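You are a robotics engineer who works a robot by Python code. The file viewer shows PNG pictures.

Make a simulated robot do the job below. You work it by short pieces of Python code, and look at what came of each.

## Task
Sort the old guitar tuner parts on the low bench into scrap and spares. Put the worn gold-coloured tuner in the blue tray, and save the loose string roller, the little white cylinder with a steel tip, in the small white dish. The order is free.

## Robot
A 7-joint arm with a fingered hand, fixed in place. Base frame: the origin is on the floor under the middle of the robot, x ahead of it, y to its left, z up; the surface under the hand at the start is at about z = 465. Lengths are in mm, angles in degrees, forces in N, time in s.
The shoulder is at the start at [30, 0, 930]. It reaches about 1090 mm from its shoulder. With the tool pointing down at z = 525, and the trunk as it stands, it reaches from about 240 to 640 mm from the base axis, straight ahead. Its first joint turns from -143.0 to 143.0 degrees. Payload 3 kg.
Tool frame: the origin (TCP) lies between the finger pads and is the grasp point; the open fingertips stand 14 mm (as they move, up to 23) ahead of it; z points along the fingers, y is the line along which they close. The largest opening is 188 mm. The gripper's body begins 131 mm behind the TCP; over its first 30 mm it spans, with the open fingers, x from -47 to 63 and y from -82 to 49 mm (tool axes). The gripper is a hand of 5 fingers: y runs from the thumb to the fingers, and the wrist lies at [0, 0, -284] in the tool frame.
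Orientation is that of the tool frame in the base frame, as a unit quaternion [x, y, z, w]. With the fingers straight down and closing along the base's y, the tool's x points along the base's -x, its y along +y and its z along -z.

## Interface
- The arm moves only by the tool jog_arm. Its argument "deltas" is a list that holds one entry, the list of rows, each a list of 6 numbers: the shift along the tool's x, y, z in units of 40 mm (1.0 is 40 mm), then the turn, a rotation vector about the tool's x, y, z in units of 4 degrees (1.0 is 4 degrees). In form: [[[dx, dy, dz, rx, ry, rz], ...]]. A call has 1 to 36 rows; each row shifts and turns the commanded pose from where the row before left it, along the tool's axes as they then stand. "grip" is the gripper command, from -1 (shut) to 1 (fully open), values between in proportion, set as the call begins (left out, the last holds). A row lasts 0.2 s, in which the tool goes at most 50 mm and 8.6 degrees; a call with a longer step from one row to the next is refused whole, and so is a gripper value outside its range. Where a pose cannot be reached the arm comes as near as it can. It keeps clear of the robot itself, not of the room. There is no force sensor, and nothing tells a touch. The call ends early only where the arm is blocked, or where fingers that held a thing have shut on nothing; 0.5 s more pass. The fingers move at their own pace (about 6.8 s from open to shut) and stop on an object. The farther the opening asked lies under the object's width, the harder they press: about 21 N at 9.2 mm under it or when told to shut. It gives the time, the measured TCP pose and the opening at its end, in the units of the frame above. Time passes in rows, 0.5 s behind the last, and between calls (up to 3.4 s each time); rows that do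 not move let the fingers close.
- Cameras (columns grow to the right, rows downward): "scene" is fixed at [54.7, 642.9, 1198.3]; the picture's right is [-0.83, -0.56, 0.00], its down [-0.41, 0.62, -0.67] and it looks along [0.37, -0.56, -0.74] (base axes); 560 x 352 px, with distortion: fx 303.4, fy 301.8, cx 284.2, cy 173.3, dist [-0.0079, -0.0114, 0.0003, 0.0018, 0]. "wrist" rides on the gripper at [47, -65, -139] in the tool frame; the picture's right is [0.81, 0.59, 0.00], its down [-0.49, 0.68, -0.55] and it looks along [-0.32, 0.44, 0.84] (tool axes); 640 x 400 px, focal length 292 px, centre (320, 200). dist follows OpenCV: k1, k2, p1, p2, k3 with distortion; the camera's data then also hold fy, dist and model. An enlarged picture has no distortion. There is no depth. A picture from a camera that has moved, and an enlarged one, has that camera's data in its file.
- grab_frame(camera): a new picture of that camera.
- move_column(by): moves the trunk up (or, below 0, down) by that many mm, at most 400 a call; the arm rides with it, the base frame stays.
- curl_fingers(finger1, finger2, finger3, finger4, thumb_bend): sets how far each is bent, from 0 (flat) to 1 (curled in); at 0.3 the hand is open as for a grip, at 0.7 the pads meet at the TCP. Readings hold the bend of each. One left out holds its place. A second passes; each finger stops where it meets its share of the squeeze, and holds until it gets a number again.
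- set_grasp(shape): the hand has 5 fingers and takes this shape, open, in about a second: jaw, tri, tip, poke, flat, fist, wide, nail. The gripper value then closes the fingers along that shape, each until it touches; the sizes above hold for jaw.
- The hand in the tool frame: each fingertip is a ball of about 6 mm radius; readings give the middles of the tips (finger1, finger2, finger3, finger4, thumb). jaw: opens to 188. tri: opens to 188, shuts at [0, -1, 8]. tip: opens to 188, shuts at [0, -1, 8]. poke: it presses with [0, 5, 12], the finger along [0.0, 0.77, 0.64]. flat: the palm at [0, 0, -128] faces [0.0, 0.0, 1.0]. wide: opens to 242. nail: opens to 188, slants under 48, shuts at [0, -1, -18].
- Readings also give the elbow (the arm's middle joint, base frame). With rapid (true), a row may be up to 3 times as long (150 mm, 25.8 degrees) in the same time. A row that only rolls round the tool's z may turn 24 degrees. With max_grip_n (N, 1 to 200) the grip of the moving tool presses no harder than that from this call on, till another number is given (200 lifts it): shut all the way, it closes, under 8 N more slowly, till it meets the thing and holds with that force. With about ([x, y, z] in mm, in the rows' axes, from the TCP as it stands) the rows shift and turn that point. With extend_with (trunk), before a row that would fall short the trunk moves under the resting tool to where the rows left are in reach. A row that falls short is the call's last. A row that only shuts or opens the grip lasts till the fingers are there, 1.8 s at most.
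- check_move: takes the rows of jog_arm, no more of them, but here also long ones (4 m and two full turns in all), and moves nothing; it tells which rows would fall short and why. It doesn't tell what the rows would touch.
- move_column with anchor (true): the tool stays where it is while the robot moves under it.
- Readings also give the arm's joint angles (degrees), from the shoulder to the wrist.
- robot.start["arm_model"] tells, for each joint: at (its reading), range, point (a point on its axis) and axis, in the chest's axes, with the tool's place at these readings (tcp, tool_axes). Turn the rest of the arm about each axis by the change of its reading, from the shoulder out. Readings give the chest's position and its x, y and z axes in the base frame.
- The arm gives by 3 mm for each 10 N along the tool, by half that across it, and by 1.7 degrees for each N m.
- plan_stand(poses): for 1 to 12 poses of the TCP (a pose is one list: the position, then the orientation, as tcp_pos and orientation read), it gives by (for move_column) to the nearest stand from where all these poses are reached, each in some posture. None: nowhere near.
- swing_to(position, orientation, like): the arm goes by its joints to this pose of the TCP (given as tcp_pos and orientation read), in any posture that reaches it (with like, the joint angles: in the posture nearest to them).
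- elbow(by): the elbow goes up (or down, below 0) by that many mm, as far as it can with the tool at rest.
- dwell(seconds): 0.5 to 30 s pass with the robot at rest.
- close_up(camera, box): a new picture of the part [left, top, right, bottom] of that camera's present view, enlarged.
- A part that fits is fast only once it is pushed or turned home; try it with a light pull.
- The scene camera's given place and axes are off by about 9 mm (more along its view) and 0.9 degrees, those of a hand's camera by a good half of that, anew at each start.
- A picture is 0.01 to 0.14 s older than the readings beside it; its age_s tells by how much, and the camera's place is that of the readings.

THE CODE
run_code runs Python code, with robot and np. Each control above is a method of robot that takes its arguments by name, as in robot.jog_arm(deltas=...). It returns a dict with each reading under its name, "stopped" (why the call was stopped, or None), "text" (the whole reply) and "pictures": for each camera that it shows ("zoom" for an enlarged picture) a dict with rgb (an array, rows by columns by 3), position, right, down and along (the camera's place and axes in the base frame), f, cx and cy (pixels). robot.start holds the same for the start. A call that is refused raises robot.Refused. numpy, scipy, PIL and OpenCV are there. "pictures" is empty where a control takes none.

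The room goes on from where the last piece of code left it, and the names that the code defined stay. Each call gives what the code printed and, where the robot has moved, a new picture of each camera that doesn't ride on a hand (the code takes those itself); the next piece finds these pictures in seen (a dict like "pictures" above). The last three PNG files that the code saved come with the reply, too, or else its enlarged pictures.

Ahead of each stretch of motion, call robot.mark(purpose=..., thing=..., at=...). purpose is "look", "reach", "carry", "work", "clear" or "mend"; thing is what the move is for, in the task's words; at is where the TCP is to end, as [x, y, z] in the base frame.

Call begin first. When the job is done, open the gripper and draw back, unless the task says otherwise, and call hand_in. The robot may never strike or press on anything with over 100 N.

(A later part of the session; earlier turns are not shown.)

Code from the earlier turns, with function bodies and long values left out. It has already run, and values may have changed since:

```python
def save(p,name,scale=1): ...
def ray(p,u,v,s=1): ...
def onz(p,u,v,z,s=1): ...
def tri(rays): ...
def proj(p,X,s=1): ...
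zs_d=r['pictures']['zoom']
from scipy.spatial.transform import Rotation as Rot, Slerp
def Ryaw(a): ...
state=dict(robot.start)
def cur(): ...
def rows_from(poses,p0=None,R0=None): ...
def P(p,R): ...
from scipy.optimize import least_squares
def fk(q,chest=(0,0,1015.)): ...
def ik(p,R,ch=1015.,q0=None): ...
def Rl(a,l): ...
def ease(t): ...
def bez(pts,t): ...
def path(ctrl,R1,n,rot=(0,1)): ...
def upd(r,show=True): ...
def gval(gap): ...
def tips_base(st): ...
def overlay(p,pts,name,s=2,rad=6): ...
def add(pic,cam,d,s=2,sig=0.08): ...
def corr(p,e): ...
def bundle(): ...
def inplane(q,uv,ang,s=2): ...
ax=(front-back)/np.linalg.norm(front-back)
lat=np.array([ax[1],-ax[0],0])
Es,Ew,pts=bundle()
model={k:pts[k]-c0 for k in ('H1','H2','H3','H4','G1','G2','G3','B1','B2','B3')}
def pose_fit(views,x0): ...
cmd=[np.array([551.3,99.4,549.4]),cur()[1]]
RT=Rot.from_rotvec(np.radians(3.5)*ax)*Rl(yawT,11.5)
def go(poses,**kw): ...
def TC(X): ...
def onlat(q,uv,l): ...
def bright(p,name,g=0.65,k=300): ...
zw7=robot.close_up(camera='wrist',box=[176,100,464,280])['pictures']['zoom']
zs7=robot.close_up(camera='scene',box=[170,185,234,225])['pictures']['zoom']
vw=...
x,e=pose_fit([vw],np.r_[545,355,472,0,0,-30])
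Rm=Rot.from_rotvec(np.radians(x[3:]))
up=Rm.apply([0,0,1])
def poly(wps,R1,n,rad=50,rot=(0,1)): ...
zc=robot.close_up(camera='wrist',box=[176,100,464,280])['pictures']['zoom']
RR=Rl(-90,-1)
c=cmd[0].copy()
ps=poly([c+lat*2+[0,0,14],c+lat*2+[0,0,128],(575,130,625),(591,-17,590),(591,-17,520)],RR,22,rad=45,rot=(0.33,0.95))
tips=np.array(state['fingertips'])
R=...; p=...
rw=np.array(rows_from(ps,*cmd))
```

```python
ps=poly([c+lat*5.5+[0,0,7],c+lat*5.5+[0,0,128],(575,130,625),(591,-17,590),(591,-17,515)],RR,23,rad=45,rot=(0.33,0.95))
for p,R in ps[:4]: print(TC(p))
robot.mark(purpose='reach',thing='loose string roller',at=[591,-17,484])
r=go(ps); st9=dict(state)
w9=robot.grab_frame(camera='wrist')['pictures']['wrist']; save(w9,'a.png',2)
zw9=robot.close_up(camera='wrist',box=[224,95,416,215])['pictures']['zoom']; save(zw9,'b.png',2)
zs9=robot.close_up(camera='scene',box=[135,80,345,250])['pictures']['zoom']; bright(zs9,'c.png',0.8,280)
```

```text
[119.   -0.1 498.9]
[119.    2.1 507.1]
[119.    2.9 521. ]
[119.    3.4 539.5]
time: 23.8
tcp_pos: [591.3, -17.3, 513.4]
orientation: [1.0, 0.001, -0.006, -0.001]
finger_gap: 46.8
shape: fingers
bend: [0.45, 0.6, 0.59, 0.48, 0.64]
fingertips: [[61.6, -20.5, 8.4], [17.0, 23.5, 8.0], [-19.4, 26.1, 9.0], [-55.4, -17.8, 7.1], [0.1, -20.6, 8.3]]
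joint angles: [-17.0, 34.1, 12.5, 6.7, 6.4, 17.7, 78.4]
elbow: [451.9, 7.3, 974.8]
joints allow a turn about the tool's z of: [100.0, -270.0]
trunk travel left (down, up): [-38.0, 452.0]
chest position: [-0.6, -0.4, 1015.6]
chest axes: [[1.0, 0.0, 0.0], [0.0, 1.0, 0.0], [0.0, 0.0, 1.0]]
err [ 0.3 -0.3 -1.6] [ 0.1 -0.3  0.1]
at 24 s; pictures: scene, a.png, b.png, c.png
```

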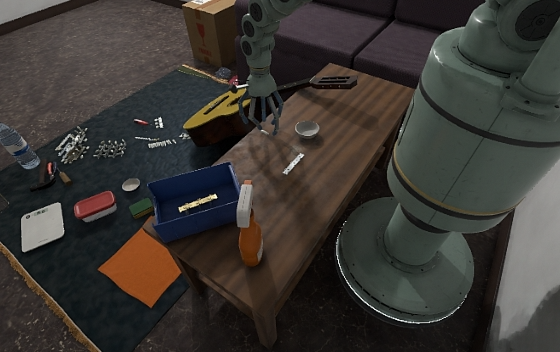

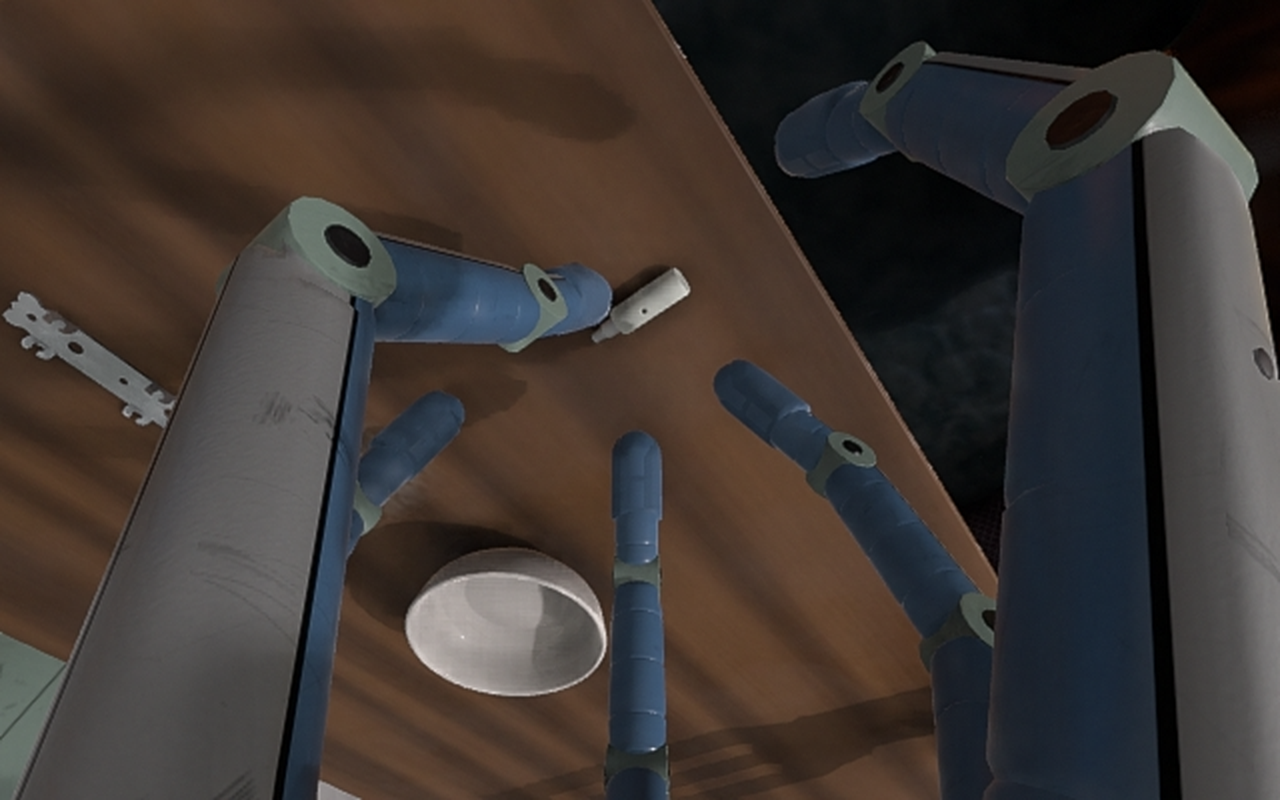

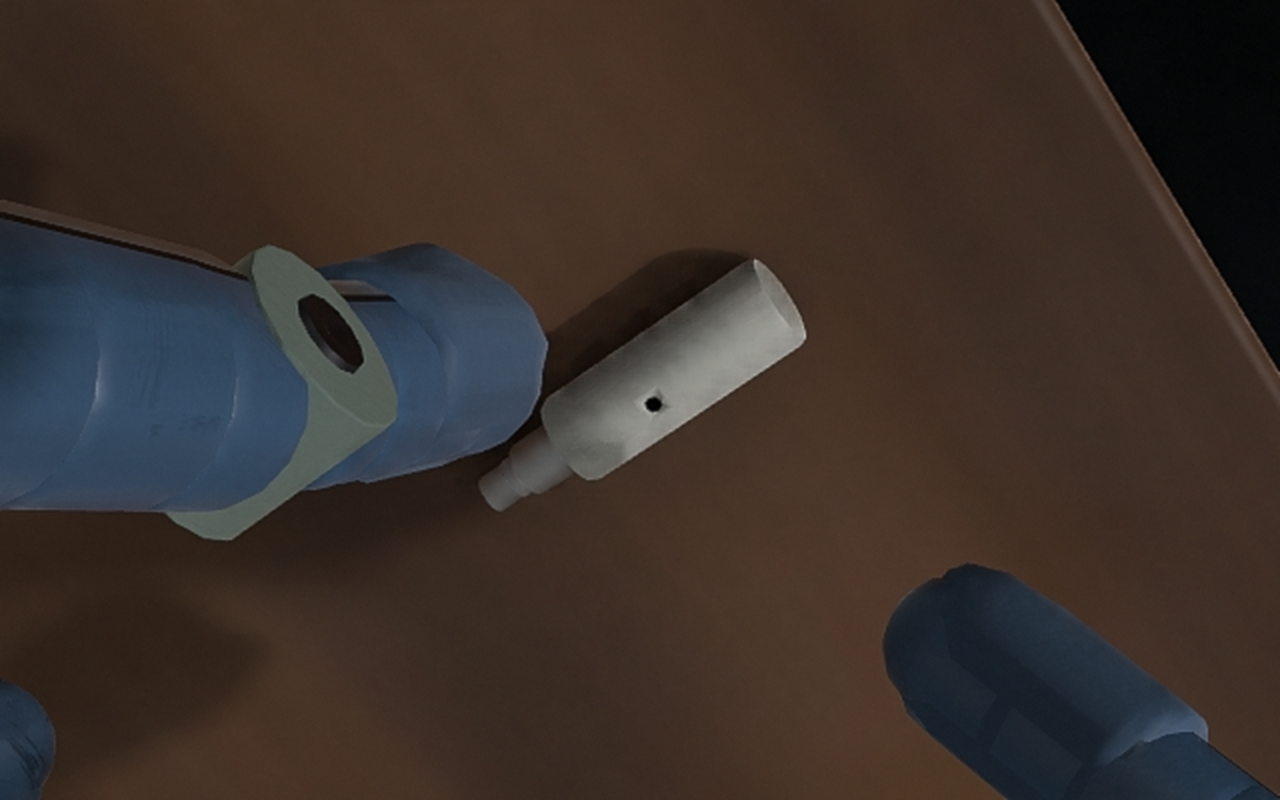

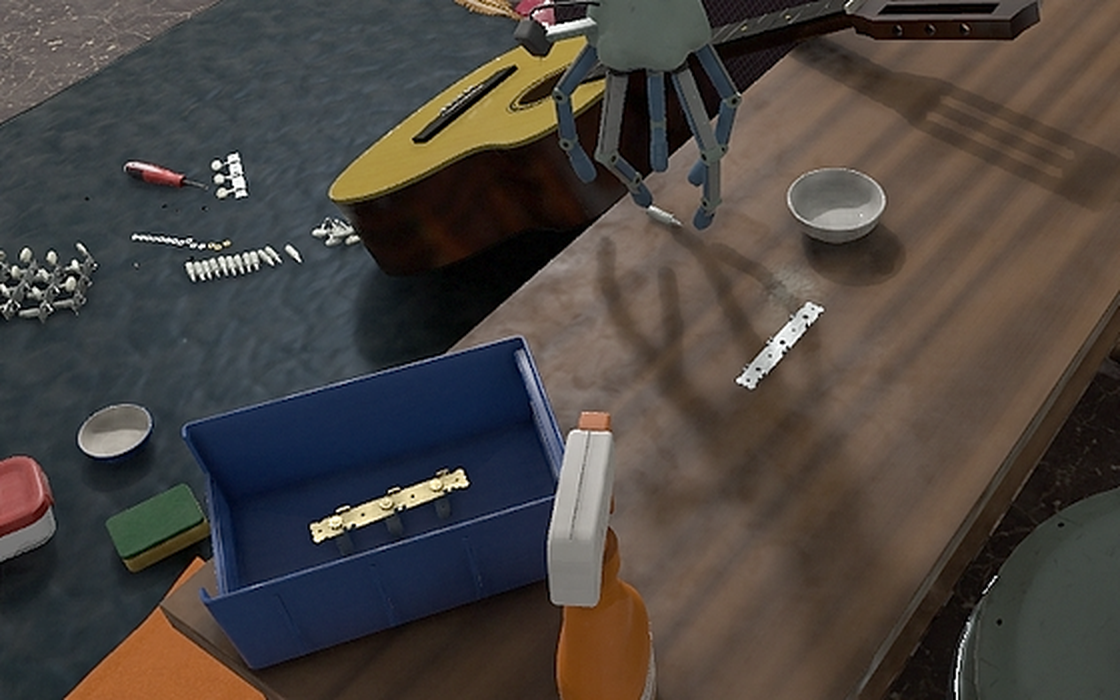

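```python
add(zw9,'w',dict(Rt=(491,496),Rh=(654,404),Rs=(570,441),Re=(780,300)))
Es,Ew,pts=bundle()
zw9d=robot.close_up(camera='wrist',box=[182,265,326,355])['pictures']['zoom']; save(zw9d,'a.png',2)
p,R=cur()
for k in ('Rt','Rs','Re'): print(k,R.inv().apply(pts[k]-p))
zw9f=robot.close_up(camera='wrist',box=[192,105,416,245])['pictures']['zoom']
overlay(corr(zw9f,Ew),tips_base(st9),'b.png')
zs9f=robot.close_up(camera='scene',box=[232,100,296,140])['pictures']['zoom']
overlay(corr(zs9f,Es),tips_base(st9),'c.png')
```

```text
cost 12.259320559490474 scene [1.69, 0.17, 9.16, -0.12, -0.41, -0.23] wrist [0.01, 0.59, 4.4, -0.0, 0.18, 0.44]
B1 [551.  138.6 469.7] [0.8 0.6 2. ]
B2 [551.3 103.3 469.1] [0.7 0.6 2.1]
B3 [551.4  68.  469. ] [0.7 0.7 2. ]
G1 [550.7 138.2 504.7] [0.7 0.6 1.8]
G2 [550.6 103.4 505.5] [0.7 0.6 1.9]
G3 [550.9  68.4 505.3] [0.7 0.7 1.9]
H1 [550.6 149.7 501.1] [0.7 0.6 1.8]
H2 [550.8 120.2 501.1] [0.7 0.6 1.9]
H3 [551.   85.2 500.9] [0.7 0.7 1.9]
H4 [551.1  54.  501.3] [0.8 0.9 2. ]
Re [606.8 -17.8 473.8] [0.7 0.7 1.6]
Rh [592.  -18.  477.9] [0.6 0.7 1.6]
Rs [581.7 -18.1 473.3] [0.6 0.7 1.6]
Rt [571.8 -18.1 473.5] [0.6 0.6 1.6]
Tbl [533.3 219.2 557.6] [2.1 1.4 4.1]
Tfl [667.1 409.2 556.5] [3.6 2.5 4.2]
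Tfr [543.8 491.8 559.6] [2.7 2.8 3.8]
Rt [-19.1   0.9  40.2]
Rs [-9.1  0.9 40.2]
Re [16.   0.7 39.4]
at 24 s; pictures: a.png, b.png, c.png
```

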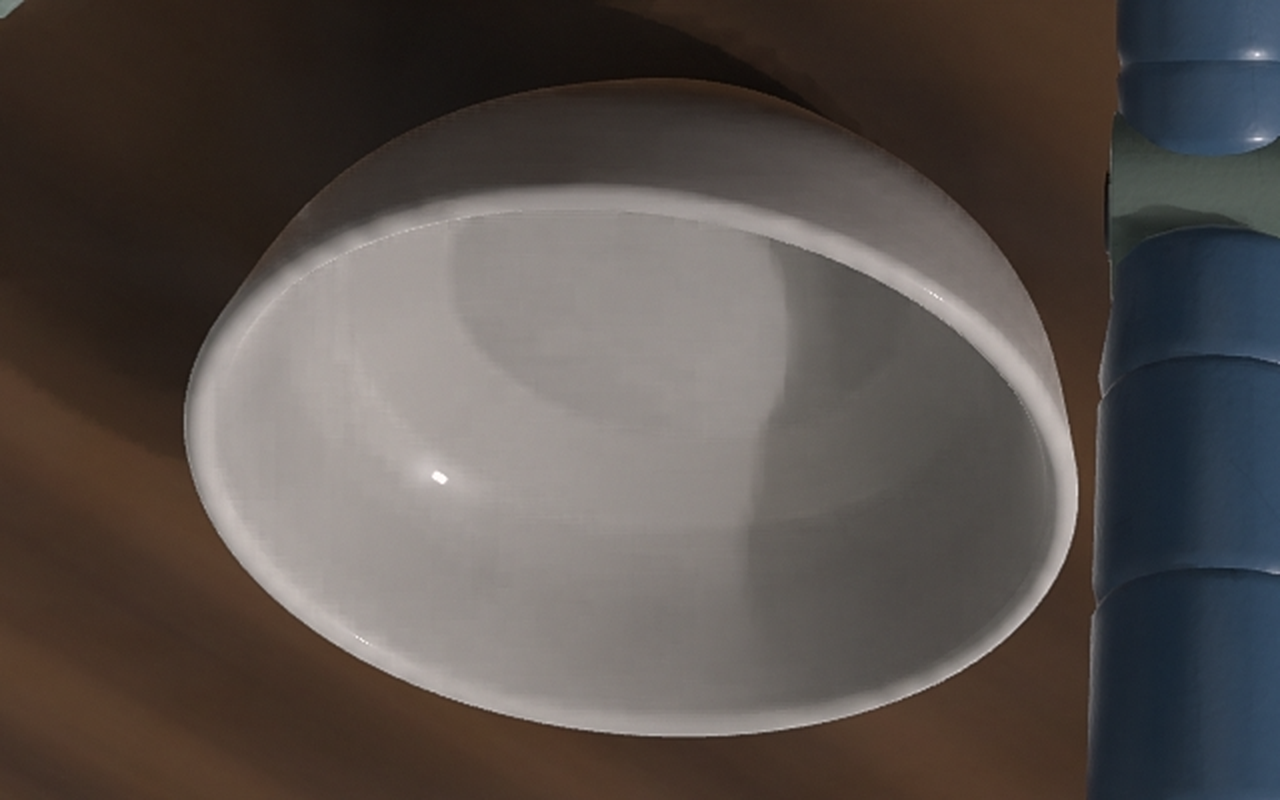

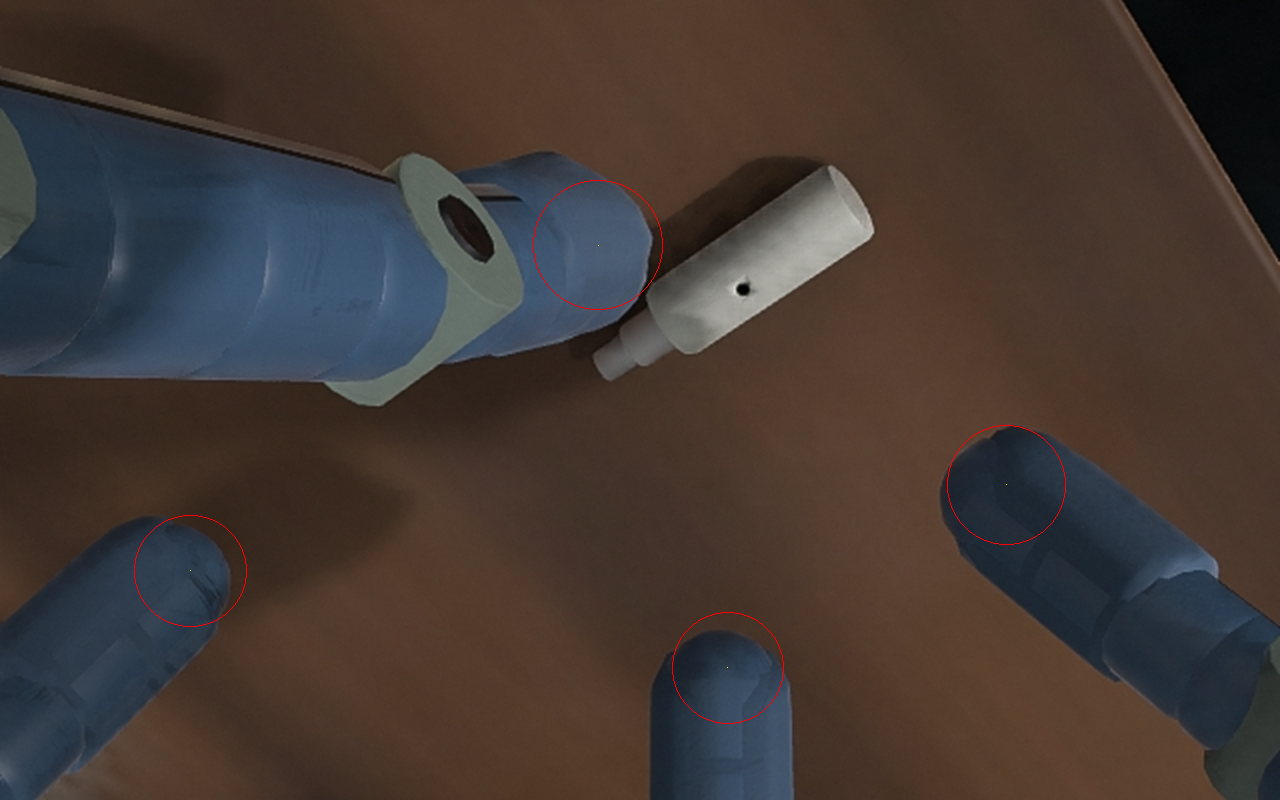

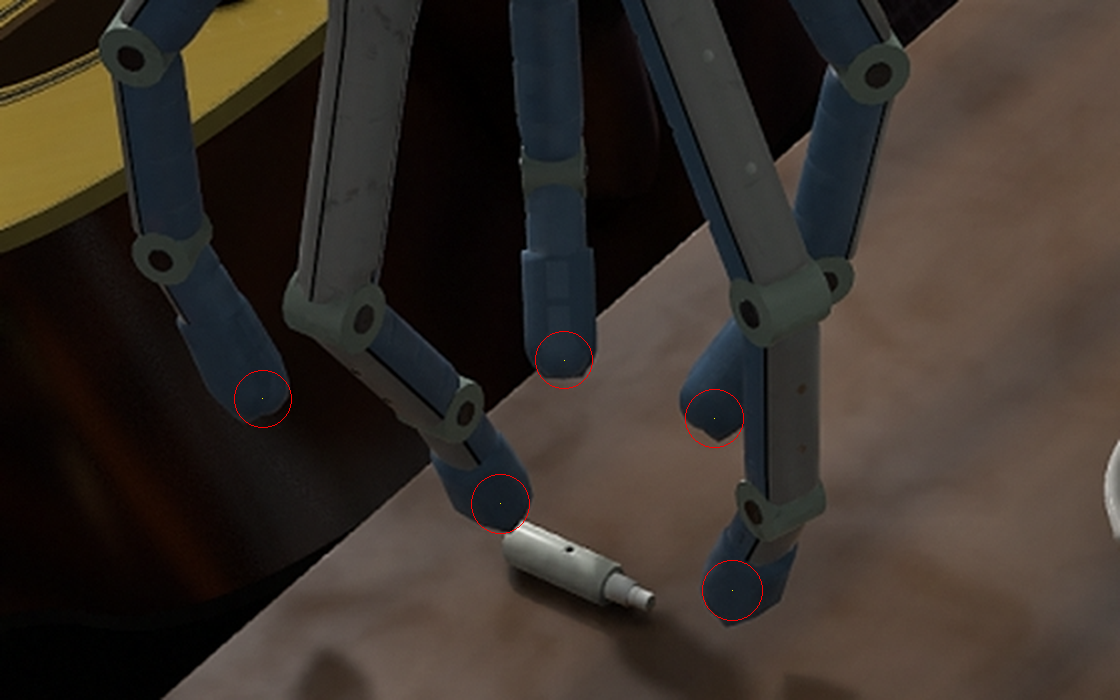

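```python
qd=corr(zw9d,Ew); qsd=corr(zs_d,Es)
rimw=[(198,420),(240,320),(330,245),(450,207),(600,194),(770,222),(935,296),(1030,395),(1067,495),(1030,600),(900,688),(700,727),(520,707),(360,643),(240,535)]
rims=[(302,300),(340,220),(430,167),(550,147),(680,172),(770,230),(810,315),(770,400),(680,453),(560,472),(440,450),(345,390)]
def fd(x): return np.array([np.linalg.norm(onz(q,*uv,x[2],2)[:2]-x[:2])-x[3] for q,L in ((qd,rimw),(qsd,rims)) for uv in L])
s=least_squares(fd,[455,-100,500,40]); dish=s.x; print('dish rim',dish,np.abs(s.fun).max())
flo=[(453,240),(460,310),(500,370),(580,415),(680,437),(780,428)]
s=least_squares(lambda x:[np.linalg.norm(onz(qd,*uv,x[0],2)[:2]-dish[:2])-x[1] for uv in flo],[473,20]); print('floor z,r',s.x,s.fun)
RR=Rl(-89.6,-0.8)
robot.mark(purpose='reach',thing='loose string roller',at=[594,-18,483])
r=go(poly([(593.7,-17.7,502),(593.7,-17.7,482.7)],RR,6,rad=6)); st10=dict(state)
zw10=robot.close_up(camera='wrist',box=[240,125,400,225])['pictures']['zoom']; save(zw10,'b.png',2)
zs10=robot.close_up(camera='scene',box=[232,108,296,148])['pictures']['zoom']; bright(zs10,'c.png')
```

```text
dish rim [462.5 -99.4 497.8  40.9] 0.7078289743640482
floor z,r [476.   23.4] [ 0.1 -0.3  0.3  0.1  0.1 -0.3]
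time: 25.4
tcp_pos: [593.8, -18.5, 480.3]
orientation: [1.0, 0.006, -0.006, -0.002]
finger_gap: 46.8
shape: fingers
bend: [0.45, 0.6, 0.59, 0.48, 0.64]
fingertips: [[61.6, -20.5, 8.4], [17.0, 23.5, 8.0], [-19.4, 26.1, 9.0], [-55.4, -17.8, 7.1], [0.1, -20.6, 8.3]]
joint angles: [-8.2, 35.9, 6.6, 5.1, 5.2, 17.7, 81.8]
elbow: [456.8, 0.4, 942.4]
joints allow a turn about the tool's z of: [90.0, -270.0]
trunk travel left (down, up): [-38.0, 452.0]
chest position: [-0.5, -0.1, 1013.5]
chest axes: [[1.0, 0.0001, -0.0001], [-0.0001, 1.0, -0.0001], [0.0001, 0.0001, 1.0]]
err [ 0.1 -0.8 -2.4] [ 0.2 -0.1  0.3]
at 25 s; pictures: scene, b.png, c.png
```

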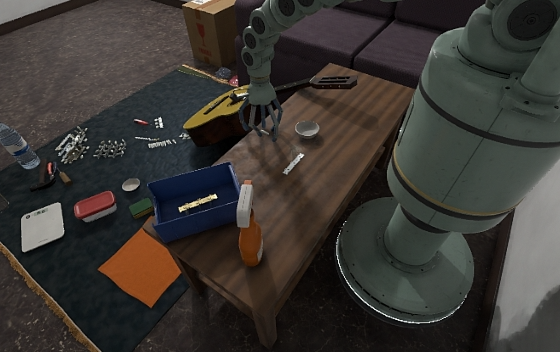

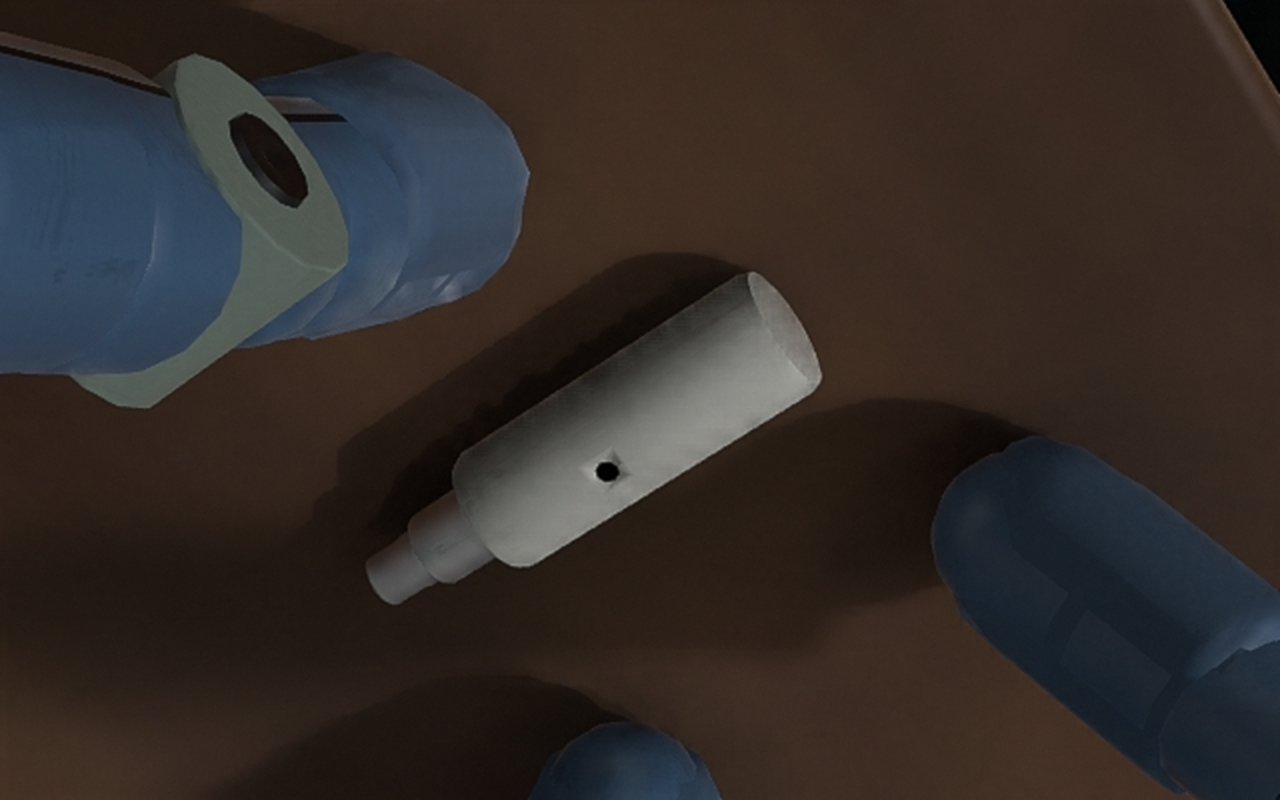

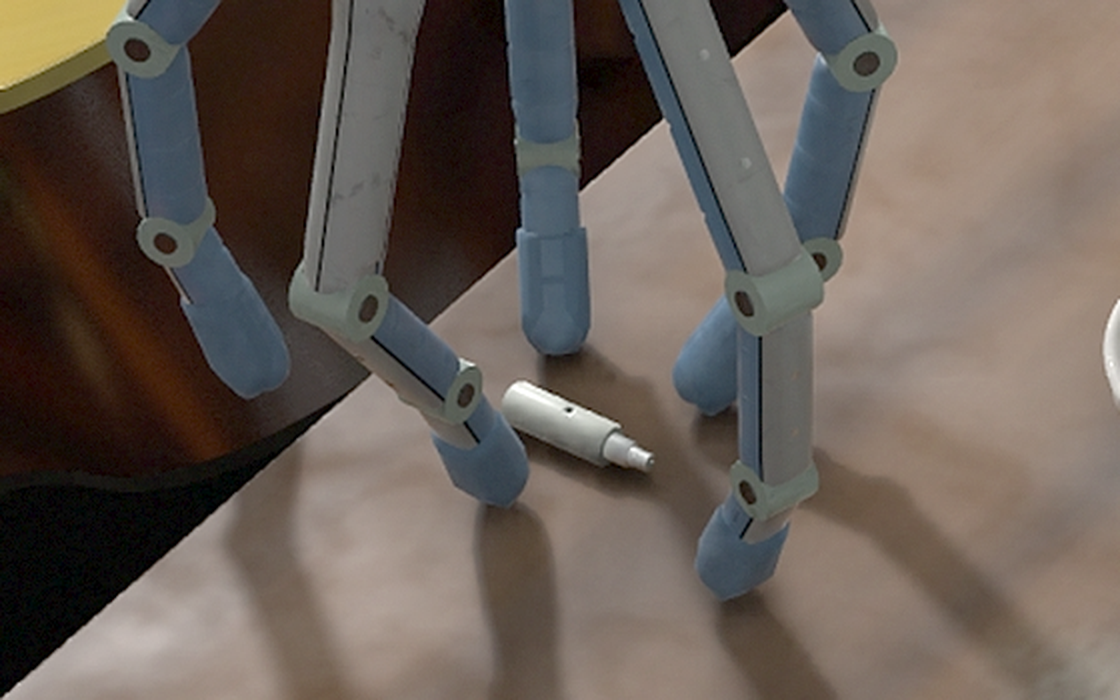

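```python
add(zw10,'w',dict(Rt=(383,584),Rh=(607,471),Rs=(492,514),Re=(785,328)))
Es,Ew,pts=bundle()
p,R=cur()
for k in ('Rt','Rs','Re'): print(k,R.inv().apply(pts[k]-p))
rr=robot.close_up(camera='wrist',box=[240,125,400,225]); z=rr['pictures']['zoom']; print(z['position'],zw10['position']); bright(z,'a.png')
z=robot.close_up(camera='scene',box=[252,123,281,141])['pictures']['zoom']; bright(z,'c.png')
```

```text
cost 14.904996551098424 scene [1.69, -0.02, 9.32, -0.14, -0.42, -0.24] wrist [-0.15, 0.72, 4.55, 0.05, 0.23, 0.42]
B1 [551.1 138.7 469.3] [0.8 0.6 2. ]
B2 [551.5 103.3 468.6] [0.7 0.6 2. ]
B3 [551.6  67.9 468.4] [0.7 0.7 2. ]
G1 [550.8 138.2 504.3] [0.7 0.6 1.8]
G2 [550.8 103.3 505. ] [0.7 0.6 1.9]
G3 [551.1  68.3 504.7] [0.7 0.7 1.8]
H1 [550.7 149.8 500.8] [0.7 0.6 1.8]
H2 [550.9 120.2 500.6] [0.7 0.6 1.9]
H3 [551.2  85.2 500.4] [0.7 0.7 1.9]
H4 [551.3  53.8 500.7] [0.8 0.9 2. ]
Re [607.5 -18.4 472.6] [0.6 0.6 1.5]
Rh [592.6 -18.5 476.8] [0.6 0.6 1.5]
Rs [582.2 -18.7 472.2] [0.5 0.5 1.5]
Rt [572.2 -18.7 472.4] [0.5 0.5 1.5]
Tbl [533.3 219.3 557.3] [2.1 1.4 4.1]
Tfl [666.9 409.3 556.3] [3.6 2.5 4.2]
Tfr [543.6 491.9 559.4] [2.7 2.8 3.8]
Rt [-21.5  -0.    8.1]
Rs [-11.5   0.1   8.2]
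Re [13.8  0.1  7.6]
[644.   47.2 618.4] [644.   47.2 618.4]
at 25 s; pictures: a.png, c.png
```

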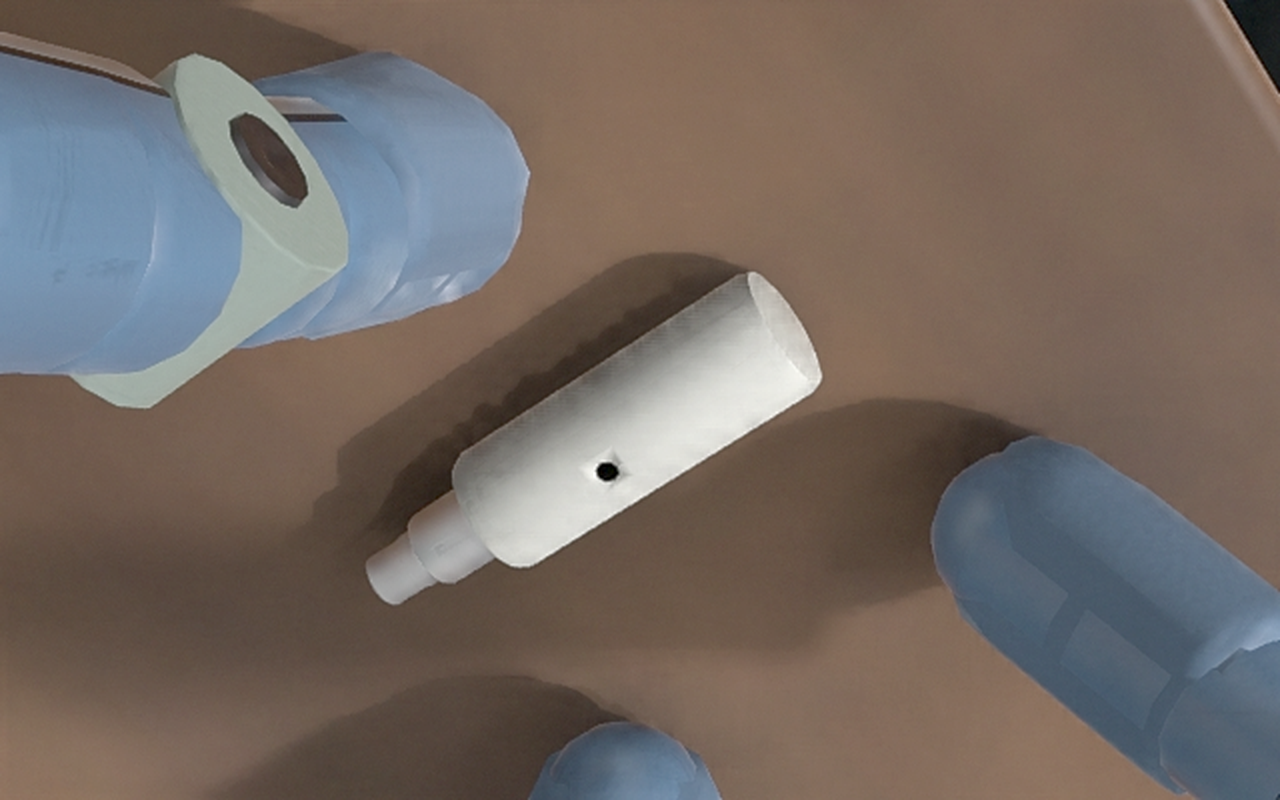

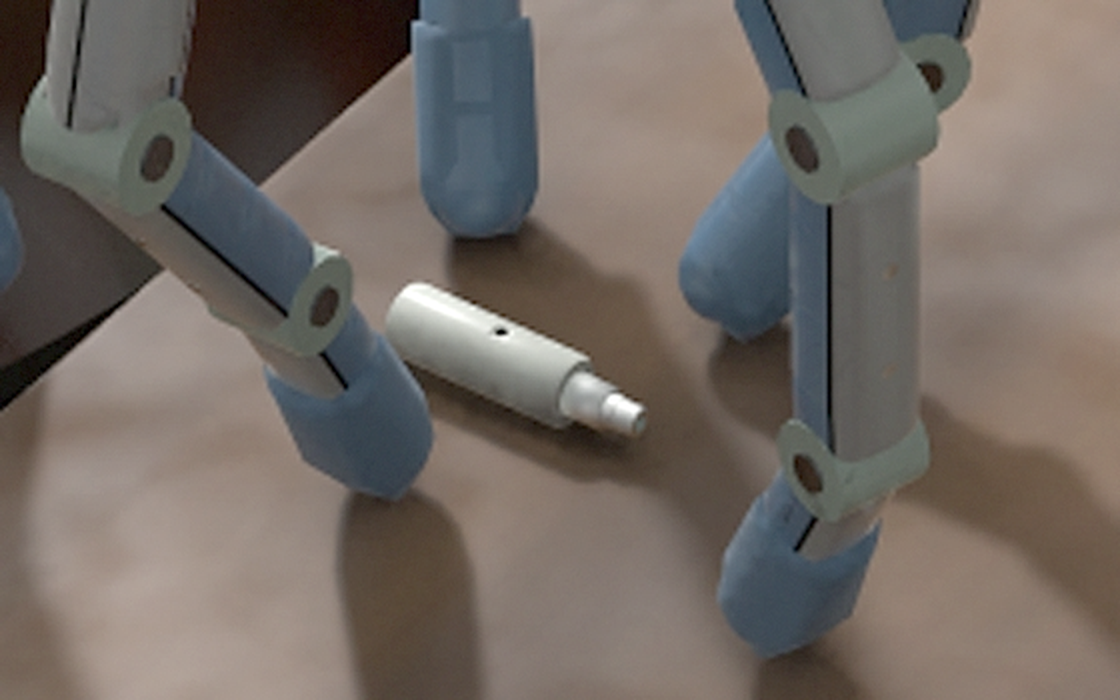

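```python
robot.mark(purpose='reach',thing='loose string roller',at=[593.8,-18.5,480.5])
r=upd(robot.curl_fingers(finger2=0.657,finger3=0.657,thumb_bend=0.665))
z=robot.close_up(camera='wrist',box=[240,125,400,225])['pictures']['zoom']; bright(z,'a.png')
z=robot.close_up(camera='scene',box=[252,123,281,141])['pictures']['zoom']; bright(z,'c.png')
```

```text
time: 26.3
tcp_pos: [593.8, -18.7, 480.5]
orientation: [1.0, 0.005, -0.006, -0.003]
finger_gap: 46.8
shape: fingers
bend: [0.45, 0.65, 0.64, 0.48, 0.66]
fingertips: [[61.6, -20.5, 8.4], [10.8, 15.1, 7.7], [-12.6, 15.8, 8.3], [-55.4, -17.8, 7.1], [-0.2, -14.9, 7.9]]
joint angles: [-8.1, 35.9, 6.6, 5.2, 5.3, 17.6, 81.6]
elbow: [455.1, -1.6, 945.4]
trunk travel left (down, up): [-38.0, 452.0]
chest position: [-0.6, -0.2, 1013.6]
chest axes: [[1.0, 0.0, 0.0], [0.0, 1.0, 0.0], [0.0, 0.0, 1.0]]
at 26 s; pictures: scene, a.png, c.png
```

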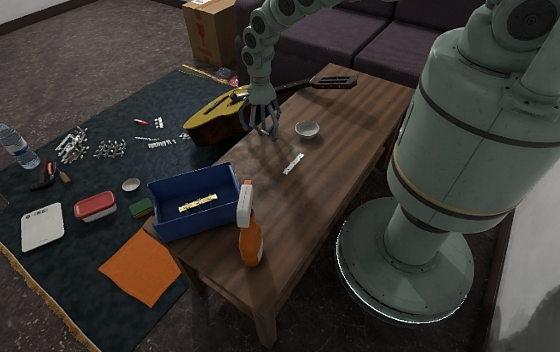

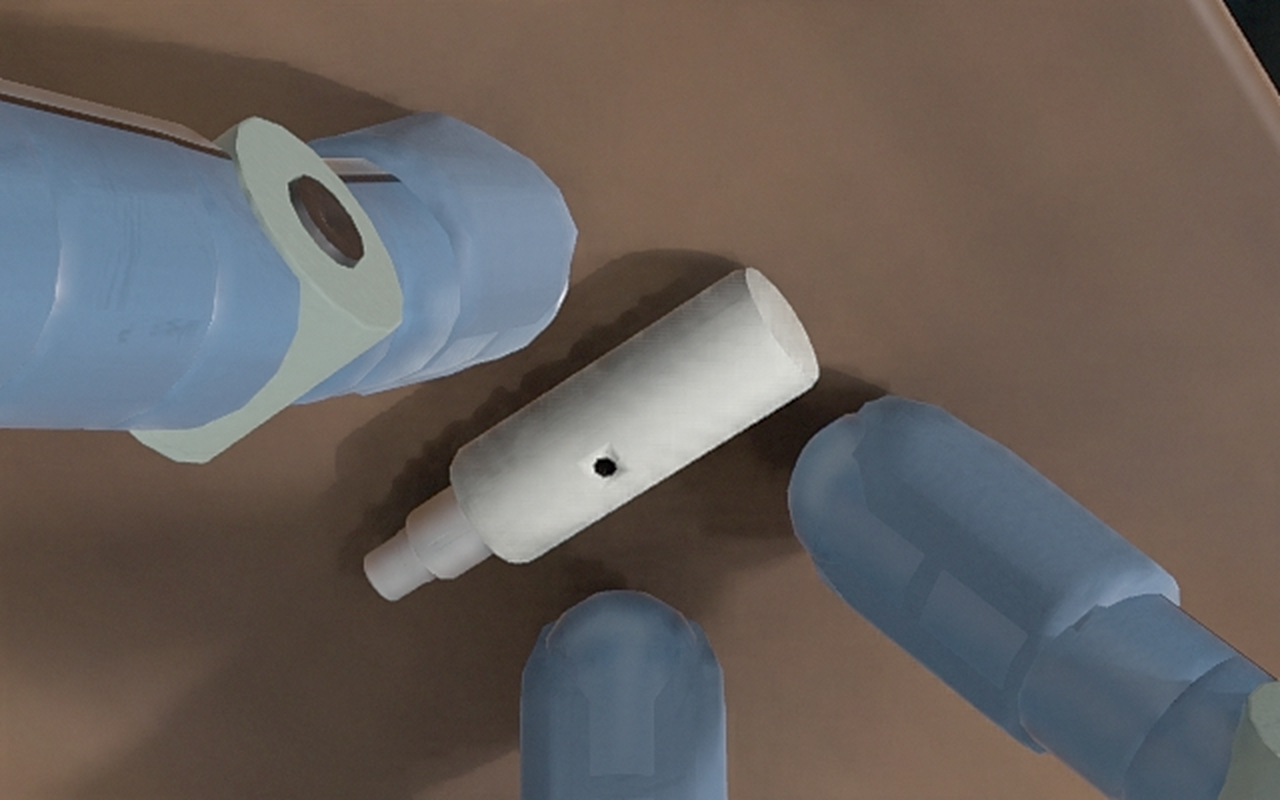

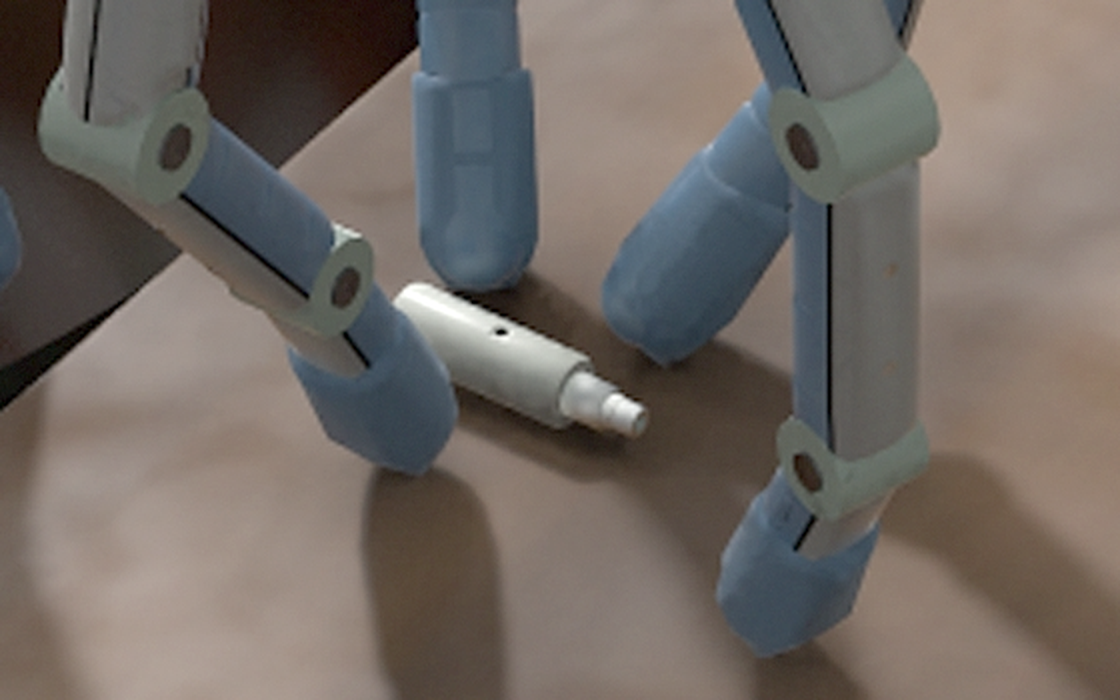

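```python
r=upd(robot.curl_fingers(finger2=0.688,finger3=0.688,thumb_bend=0.693))
z=robot.close_up(camera='wrist',box=[240,125,400,225])['pictures']['zoom']; bright(z,'a.png')
z=robot.close_up(camera='scene',box=[252,123,281,141])['pictures']['zoom']; bright(z,'c.png')
```

```text
time: 27.6
tcp_pos: [593.9, -18.6, 480.7]
orientation: [1.0, 0.005, -0.006, -0.003]
finger_gap: 48.0
shape: fingers
bend: [0.45, 0.68, 0.68, 0.48, 0.7]
fingertips: [[61.6, -20.5, 8.4], [6.7, 8.9, 8.1], [-7.0, 9.4, 8.0], [-55.4, -17.8, 7.1], [-0.1, -8.6, 8.5]]
joint angles: [-8.1, 35.9, 6.6, 5.2, 5.3, 17.6, 81.6]
elbow: [455.1, -1.6, 945.4]
trunk travel left (down, up): [-38.0, 452.0]
chest position: [-0.6, -0.2, 1013.6]
chest axes: [[1.0, 0.0, 0.0], [0.0, 1.0, 0.0], [0.0, 0.0, 1.0]]
at 28 s; pictures: scene, a.png, c.png
```

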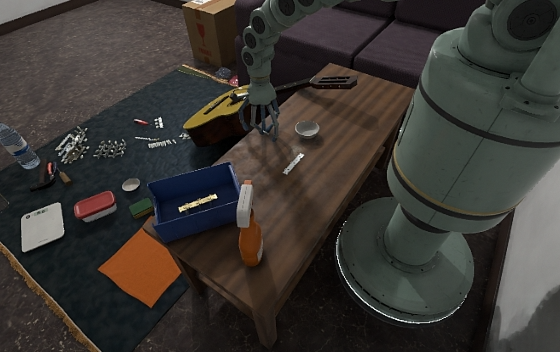

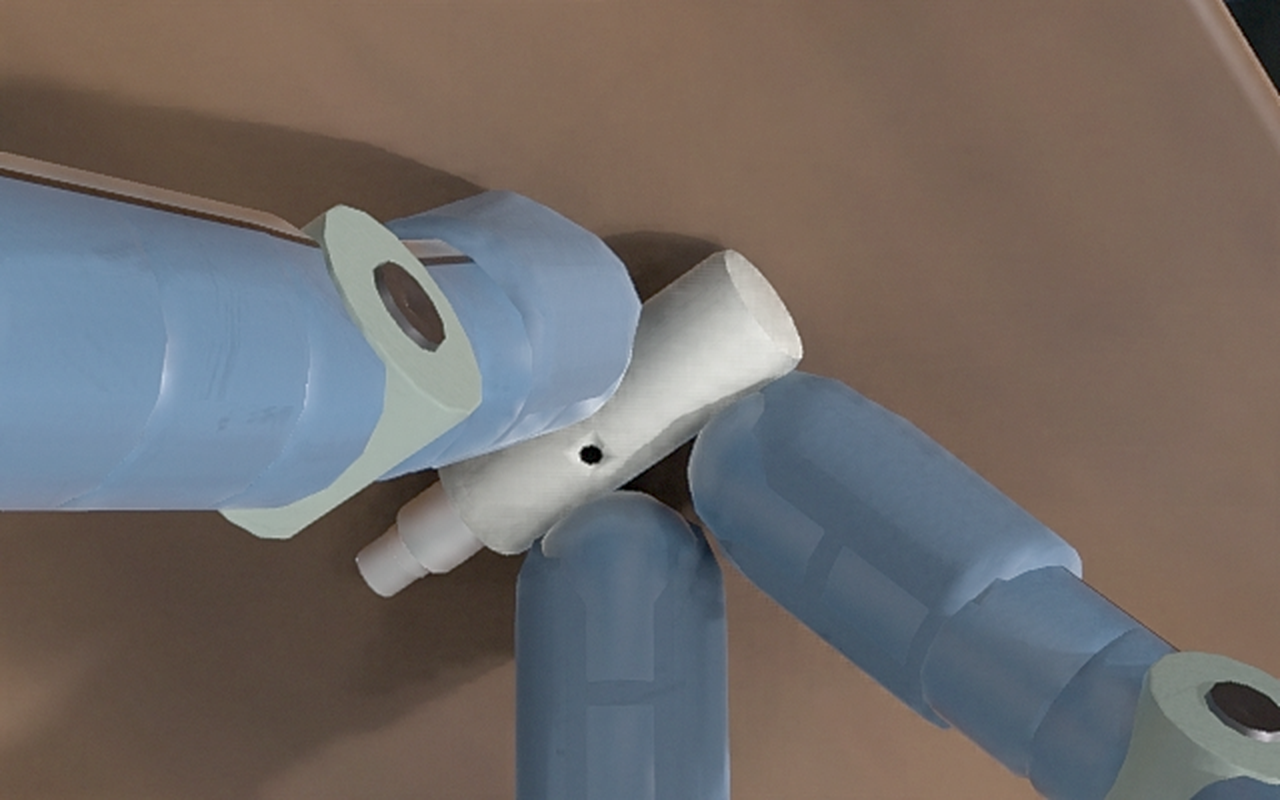

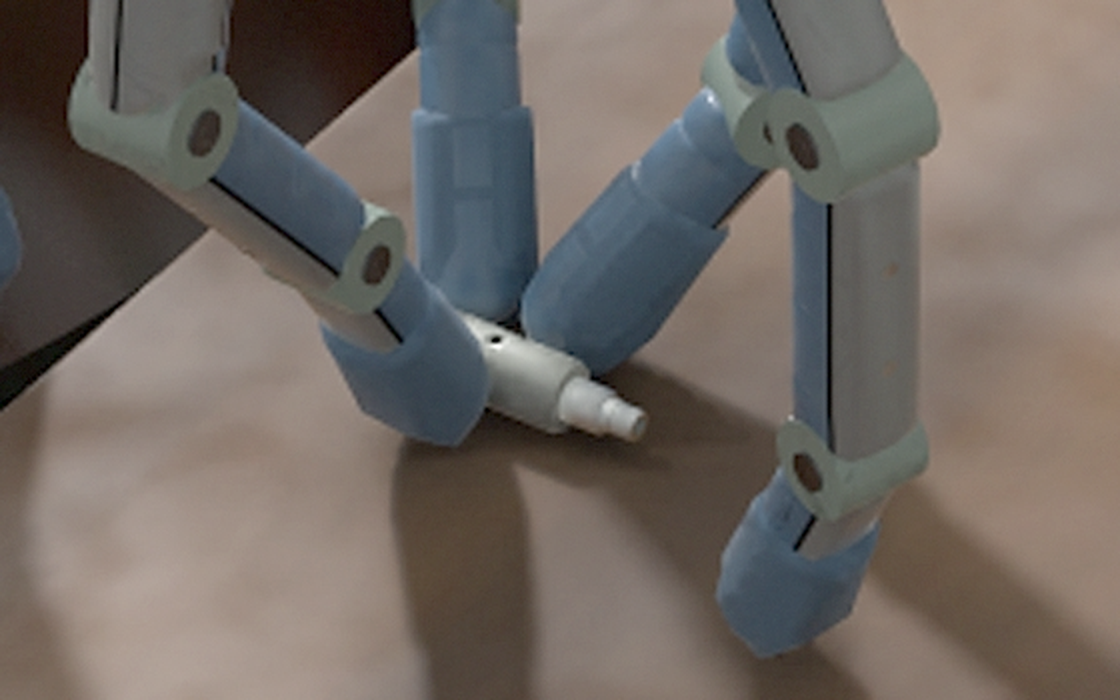

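```python
c=cmd[0].copy()
robot.mark(purpose='carry',thing='loose string roller',at=[462,-100,492])
r=go([(c+[0,0,dz],RR) for dz in (2,6,12)]); st11=dict(state)
zw11=robot.close_up(camera='wrist',box=[240,125,400,225])['pictures']['zoom']; bright(zw11,'a.png')
zs11=robot.close_up(camera='scene',box=[232,108,296,148])['pictures']['zoom']; bright(zs11,'c.png')
```

```text
time: 28.7
tcp_pos: [594.2, -17.7, 493.3]
orientation: [1.0, 0.005, -0.006, -0.004]
finger_gap: 48.0
shape: fingers
bend: [0.45, 0.68, 0.68, 0.48, 0.69]
fingertips: [[61.6, -20.5, 8.4], [6.4, 8.8, 7.5], [-6.1, 8.2, 7.1], [-55.4, -17.8, 7.1], [-0.3, -8.8, 7.0]]
joint angles: [-8.5, 34.9, 6.9, 6.2, 4.8, 17.2, 81.5]
elbow: [459.7, 0.7, 958.6]
joints allow a turn about the tool's z of: [90.0, -270.0]
trunk travel left (down, up): [-38.0, 452.0]
chest position: [-0.6, -0.2, 1013.5]
chest axes: [[1.0, 0.0, 0.0], [0.0, 1.0, 0.0], [0.0, 0.0, 1.0]]
err [ 0.5  0.  -1.4] [ 0.5 -0.1  0.2]
at 29 s; pictures: scene, a.png, c.png
```

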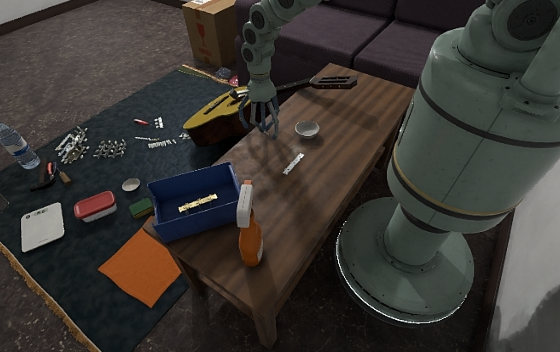

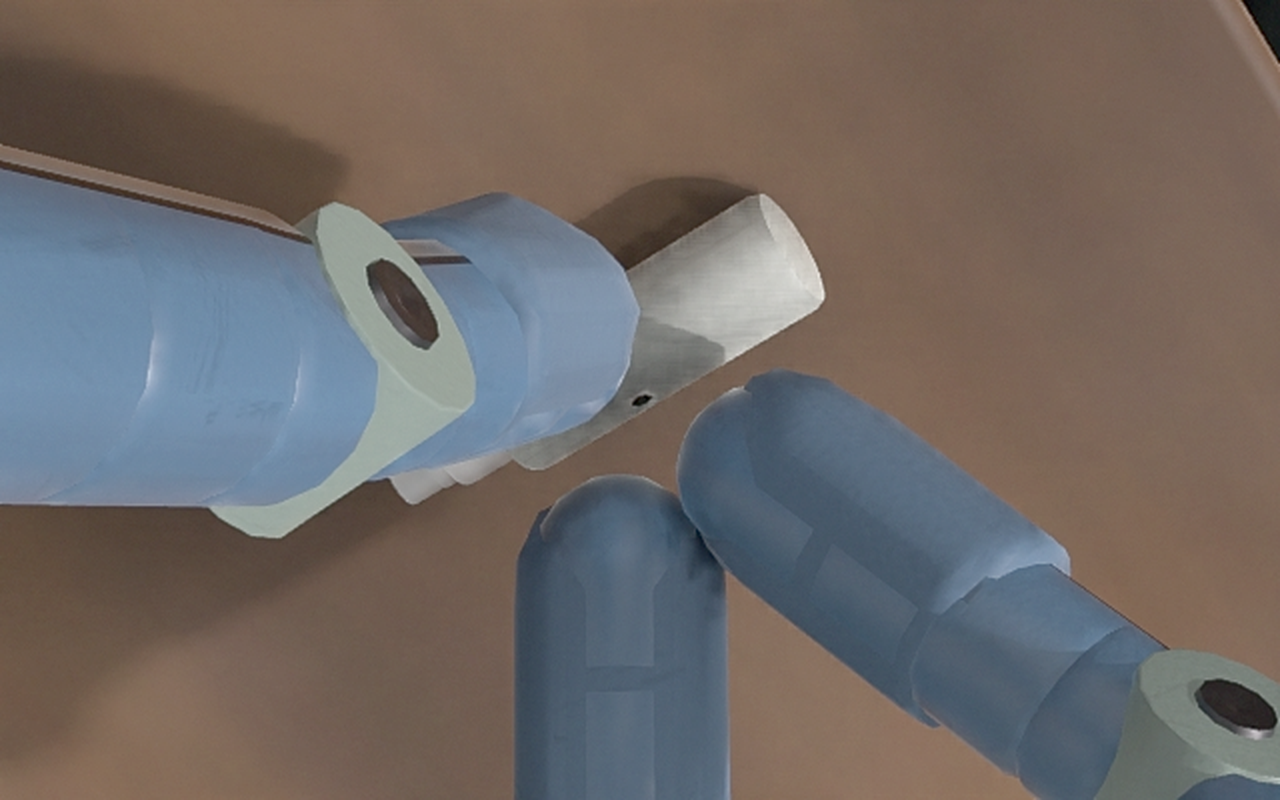

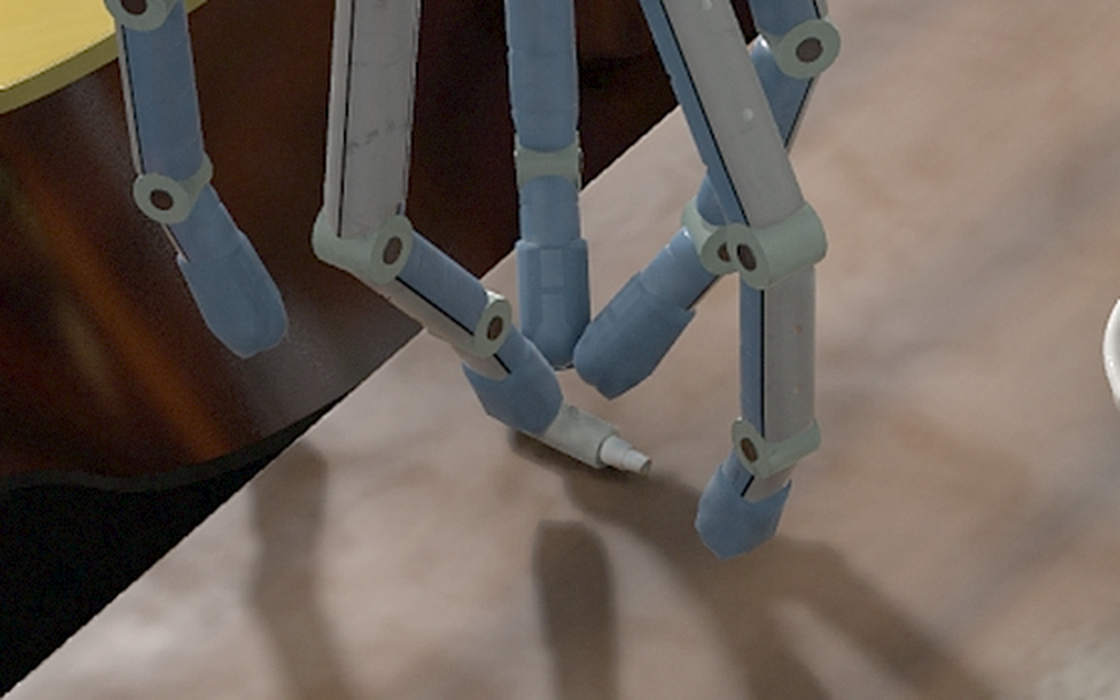

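```python
c=cmd[0].copy()
robot.mark(purpose='mend',thing='loose string roller',at=[594,-18,503])
r=go([(c+[0,0,dz],RR) for dz in (5,10)])
r=upd(robot.set_grasp(shape='nail'))
r=go([(cmd[0].copy(),RR)],grip=gval(22),max_grip_n=5); st12=dict(state)
w12=robot.grab_frame(camera='wrist')['pictures']['wrist']; bright(w12,'a.png')
zs12=robot.close_up(camera='scene',box=[210,85,320,160])['pictures']['zoom']; bright(zs12,'c.png')
```

```text
time: 29.6
tcp_pos: [594.7, -17.9, 503.0]
orientation: [1.0, 0.005, -0.005, -0.002]
finger_gap: 48.0
shape: fingers
bend: [0.45, 0.68, 0.68, 0.48, 0.69]
fingertips: [[61.6, -20.5, 8.4], [6.4, 8.8, 7.5], [-6.1, 8.2, 7.1], [-55.4, -17.8, 7.1], [-0.3, -8.8, 7.0]]
joint angles: [-8.7, 34.2, 7.1, 6.8, 4.3, 17.1, 81.3]
elbow: [459.3, -1.6, 968.1]
joints allow a turn about the tool's z of: [90.0, -270.0]
trunk travel left (down, up): [-38.0, 452.0]
chest position: [-0.5, -0.2, 1013.5]
chest axes: [[1.0, 0.0, -0.0001], [0.0, 1.0, 0.0], [0.0001, 0.0, 1.0]]
err [ 1.  -0.2 -1.7] [ 0.2 -0.2  0.2]
time: 30.5
tcp_pos: [594.8, -17.9, 503.2]
orientation: [1.0, 0.006, -0.006, -0.003]
finger_gap: 175.0
shape: nail
bend: [0.03, 0.32, 0.32, 0.0, 0.33]
fingertips: [[132.8, -42.7, -13.0], [57.0, 78.3, 8.8], [-56.0, 77.0, 9.0], [-136.9, -45.4, -17.2], [-0.2, -97.5, 8.0]]
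joint angles: [-8.7, 34.2, 7.1, 6.8, 4.3, 17.1, 81.4]
elbow: [459.3, -1.6, 968.1]
trunk travel left (down, up): [-38.0, 452.0]
chest position: [-0.6, -0.2, 1013.6]
chest axes: [[1.0, 0.0, 0.0], [0.0, 1.0, 0.0], [0.0, 0.0, 1.0]]
time: 33.8
tcp_pos: [594.9, -17.9, 503.2]
orientation: [1.0, 0.006, -0.005, -0.002]
finger_gap: 21.8
shape: nail
bend: [0.02, 0.71, 0.71, 0.0, 0.54]
fingertips: [[132.3, -42.5, -12.4], [8.9, 13.3, -18.4], [-8.7, 13.0, -18.9], [-136.3, -44.0, -16.0], [-0.5, -16.5, -19.0]]
joint angles: [-8.7, 34.2, 7.1, 6.8, 4.3, 17.1, 81.4]
elbow: [459.3, -1.6, 968.1]
joints allow a turn about the tool's z of: [90.0, -270.0]
trunk travel left (down, up): [-38.0, 452.0]
chest position: [-0.6, -0.2, 1013.6]
chest axes: [[1.0, 0.0, 0.0], [0.0, 1.0, 0.0], [0.0, 0.0, 1.0]]
err [ 1.2 -0.2 -1.5] [ 0.2 -0.2  0.3]
at 34 s; pictures: scene, a.png, c.png
```

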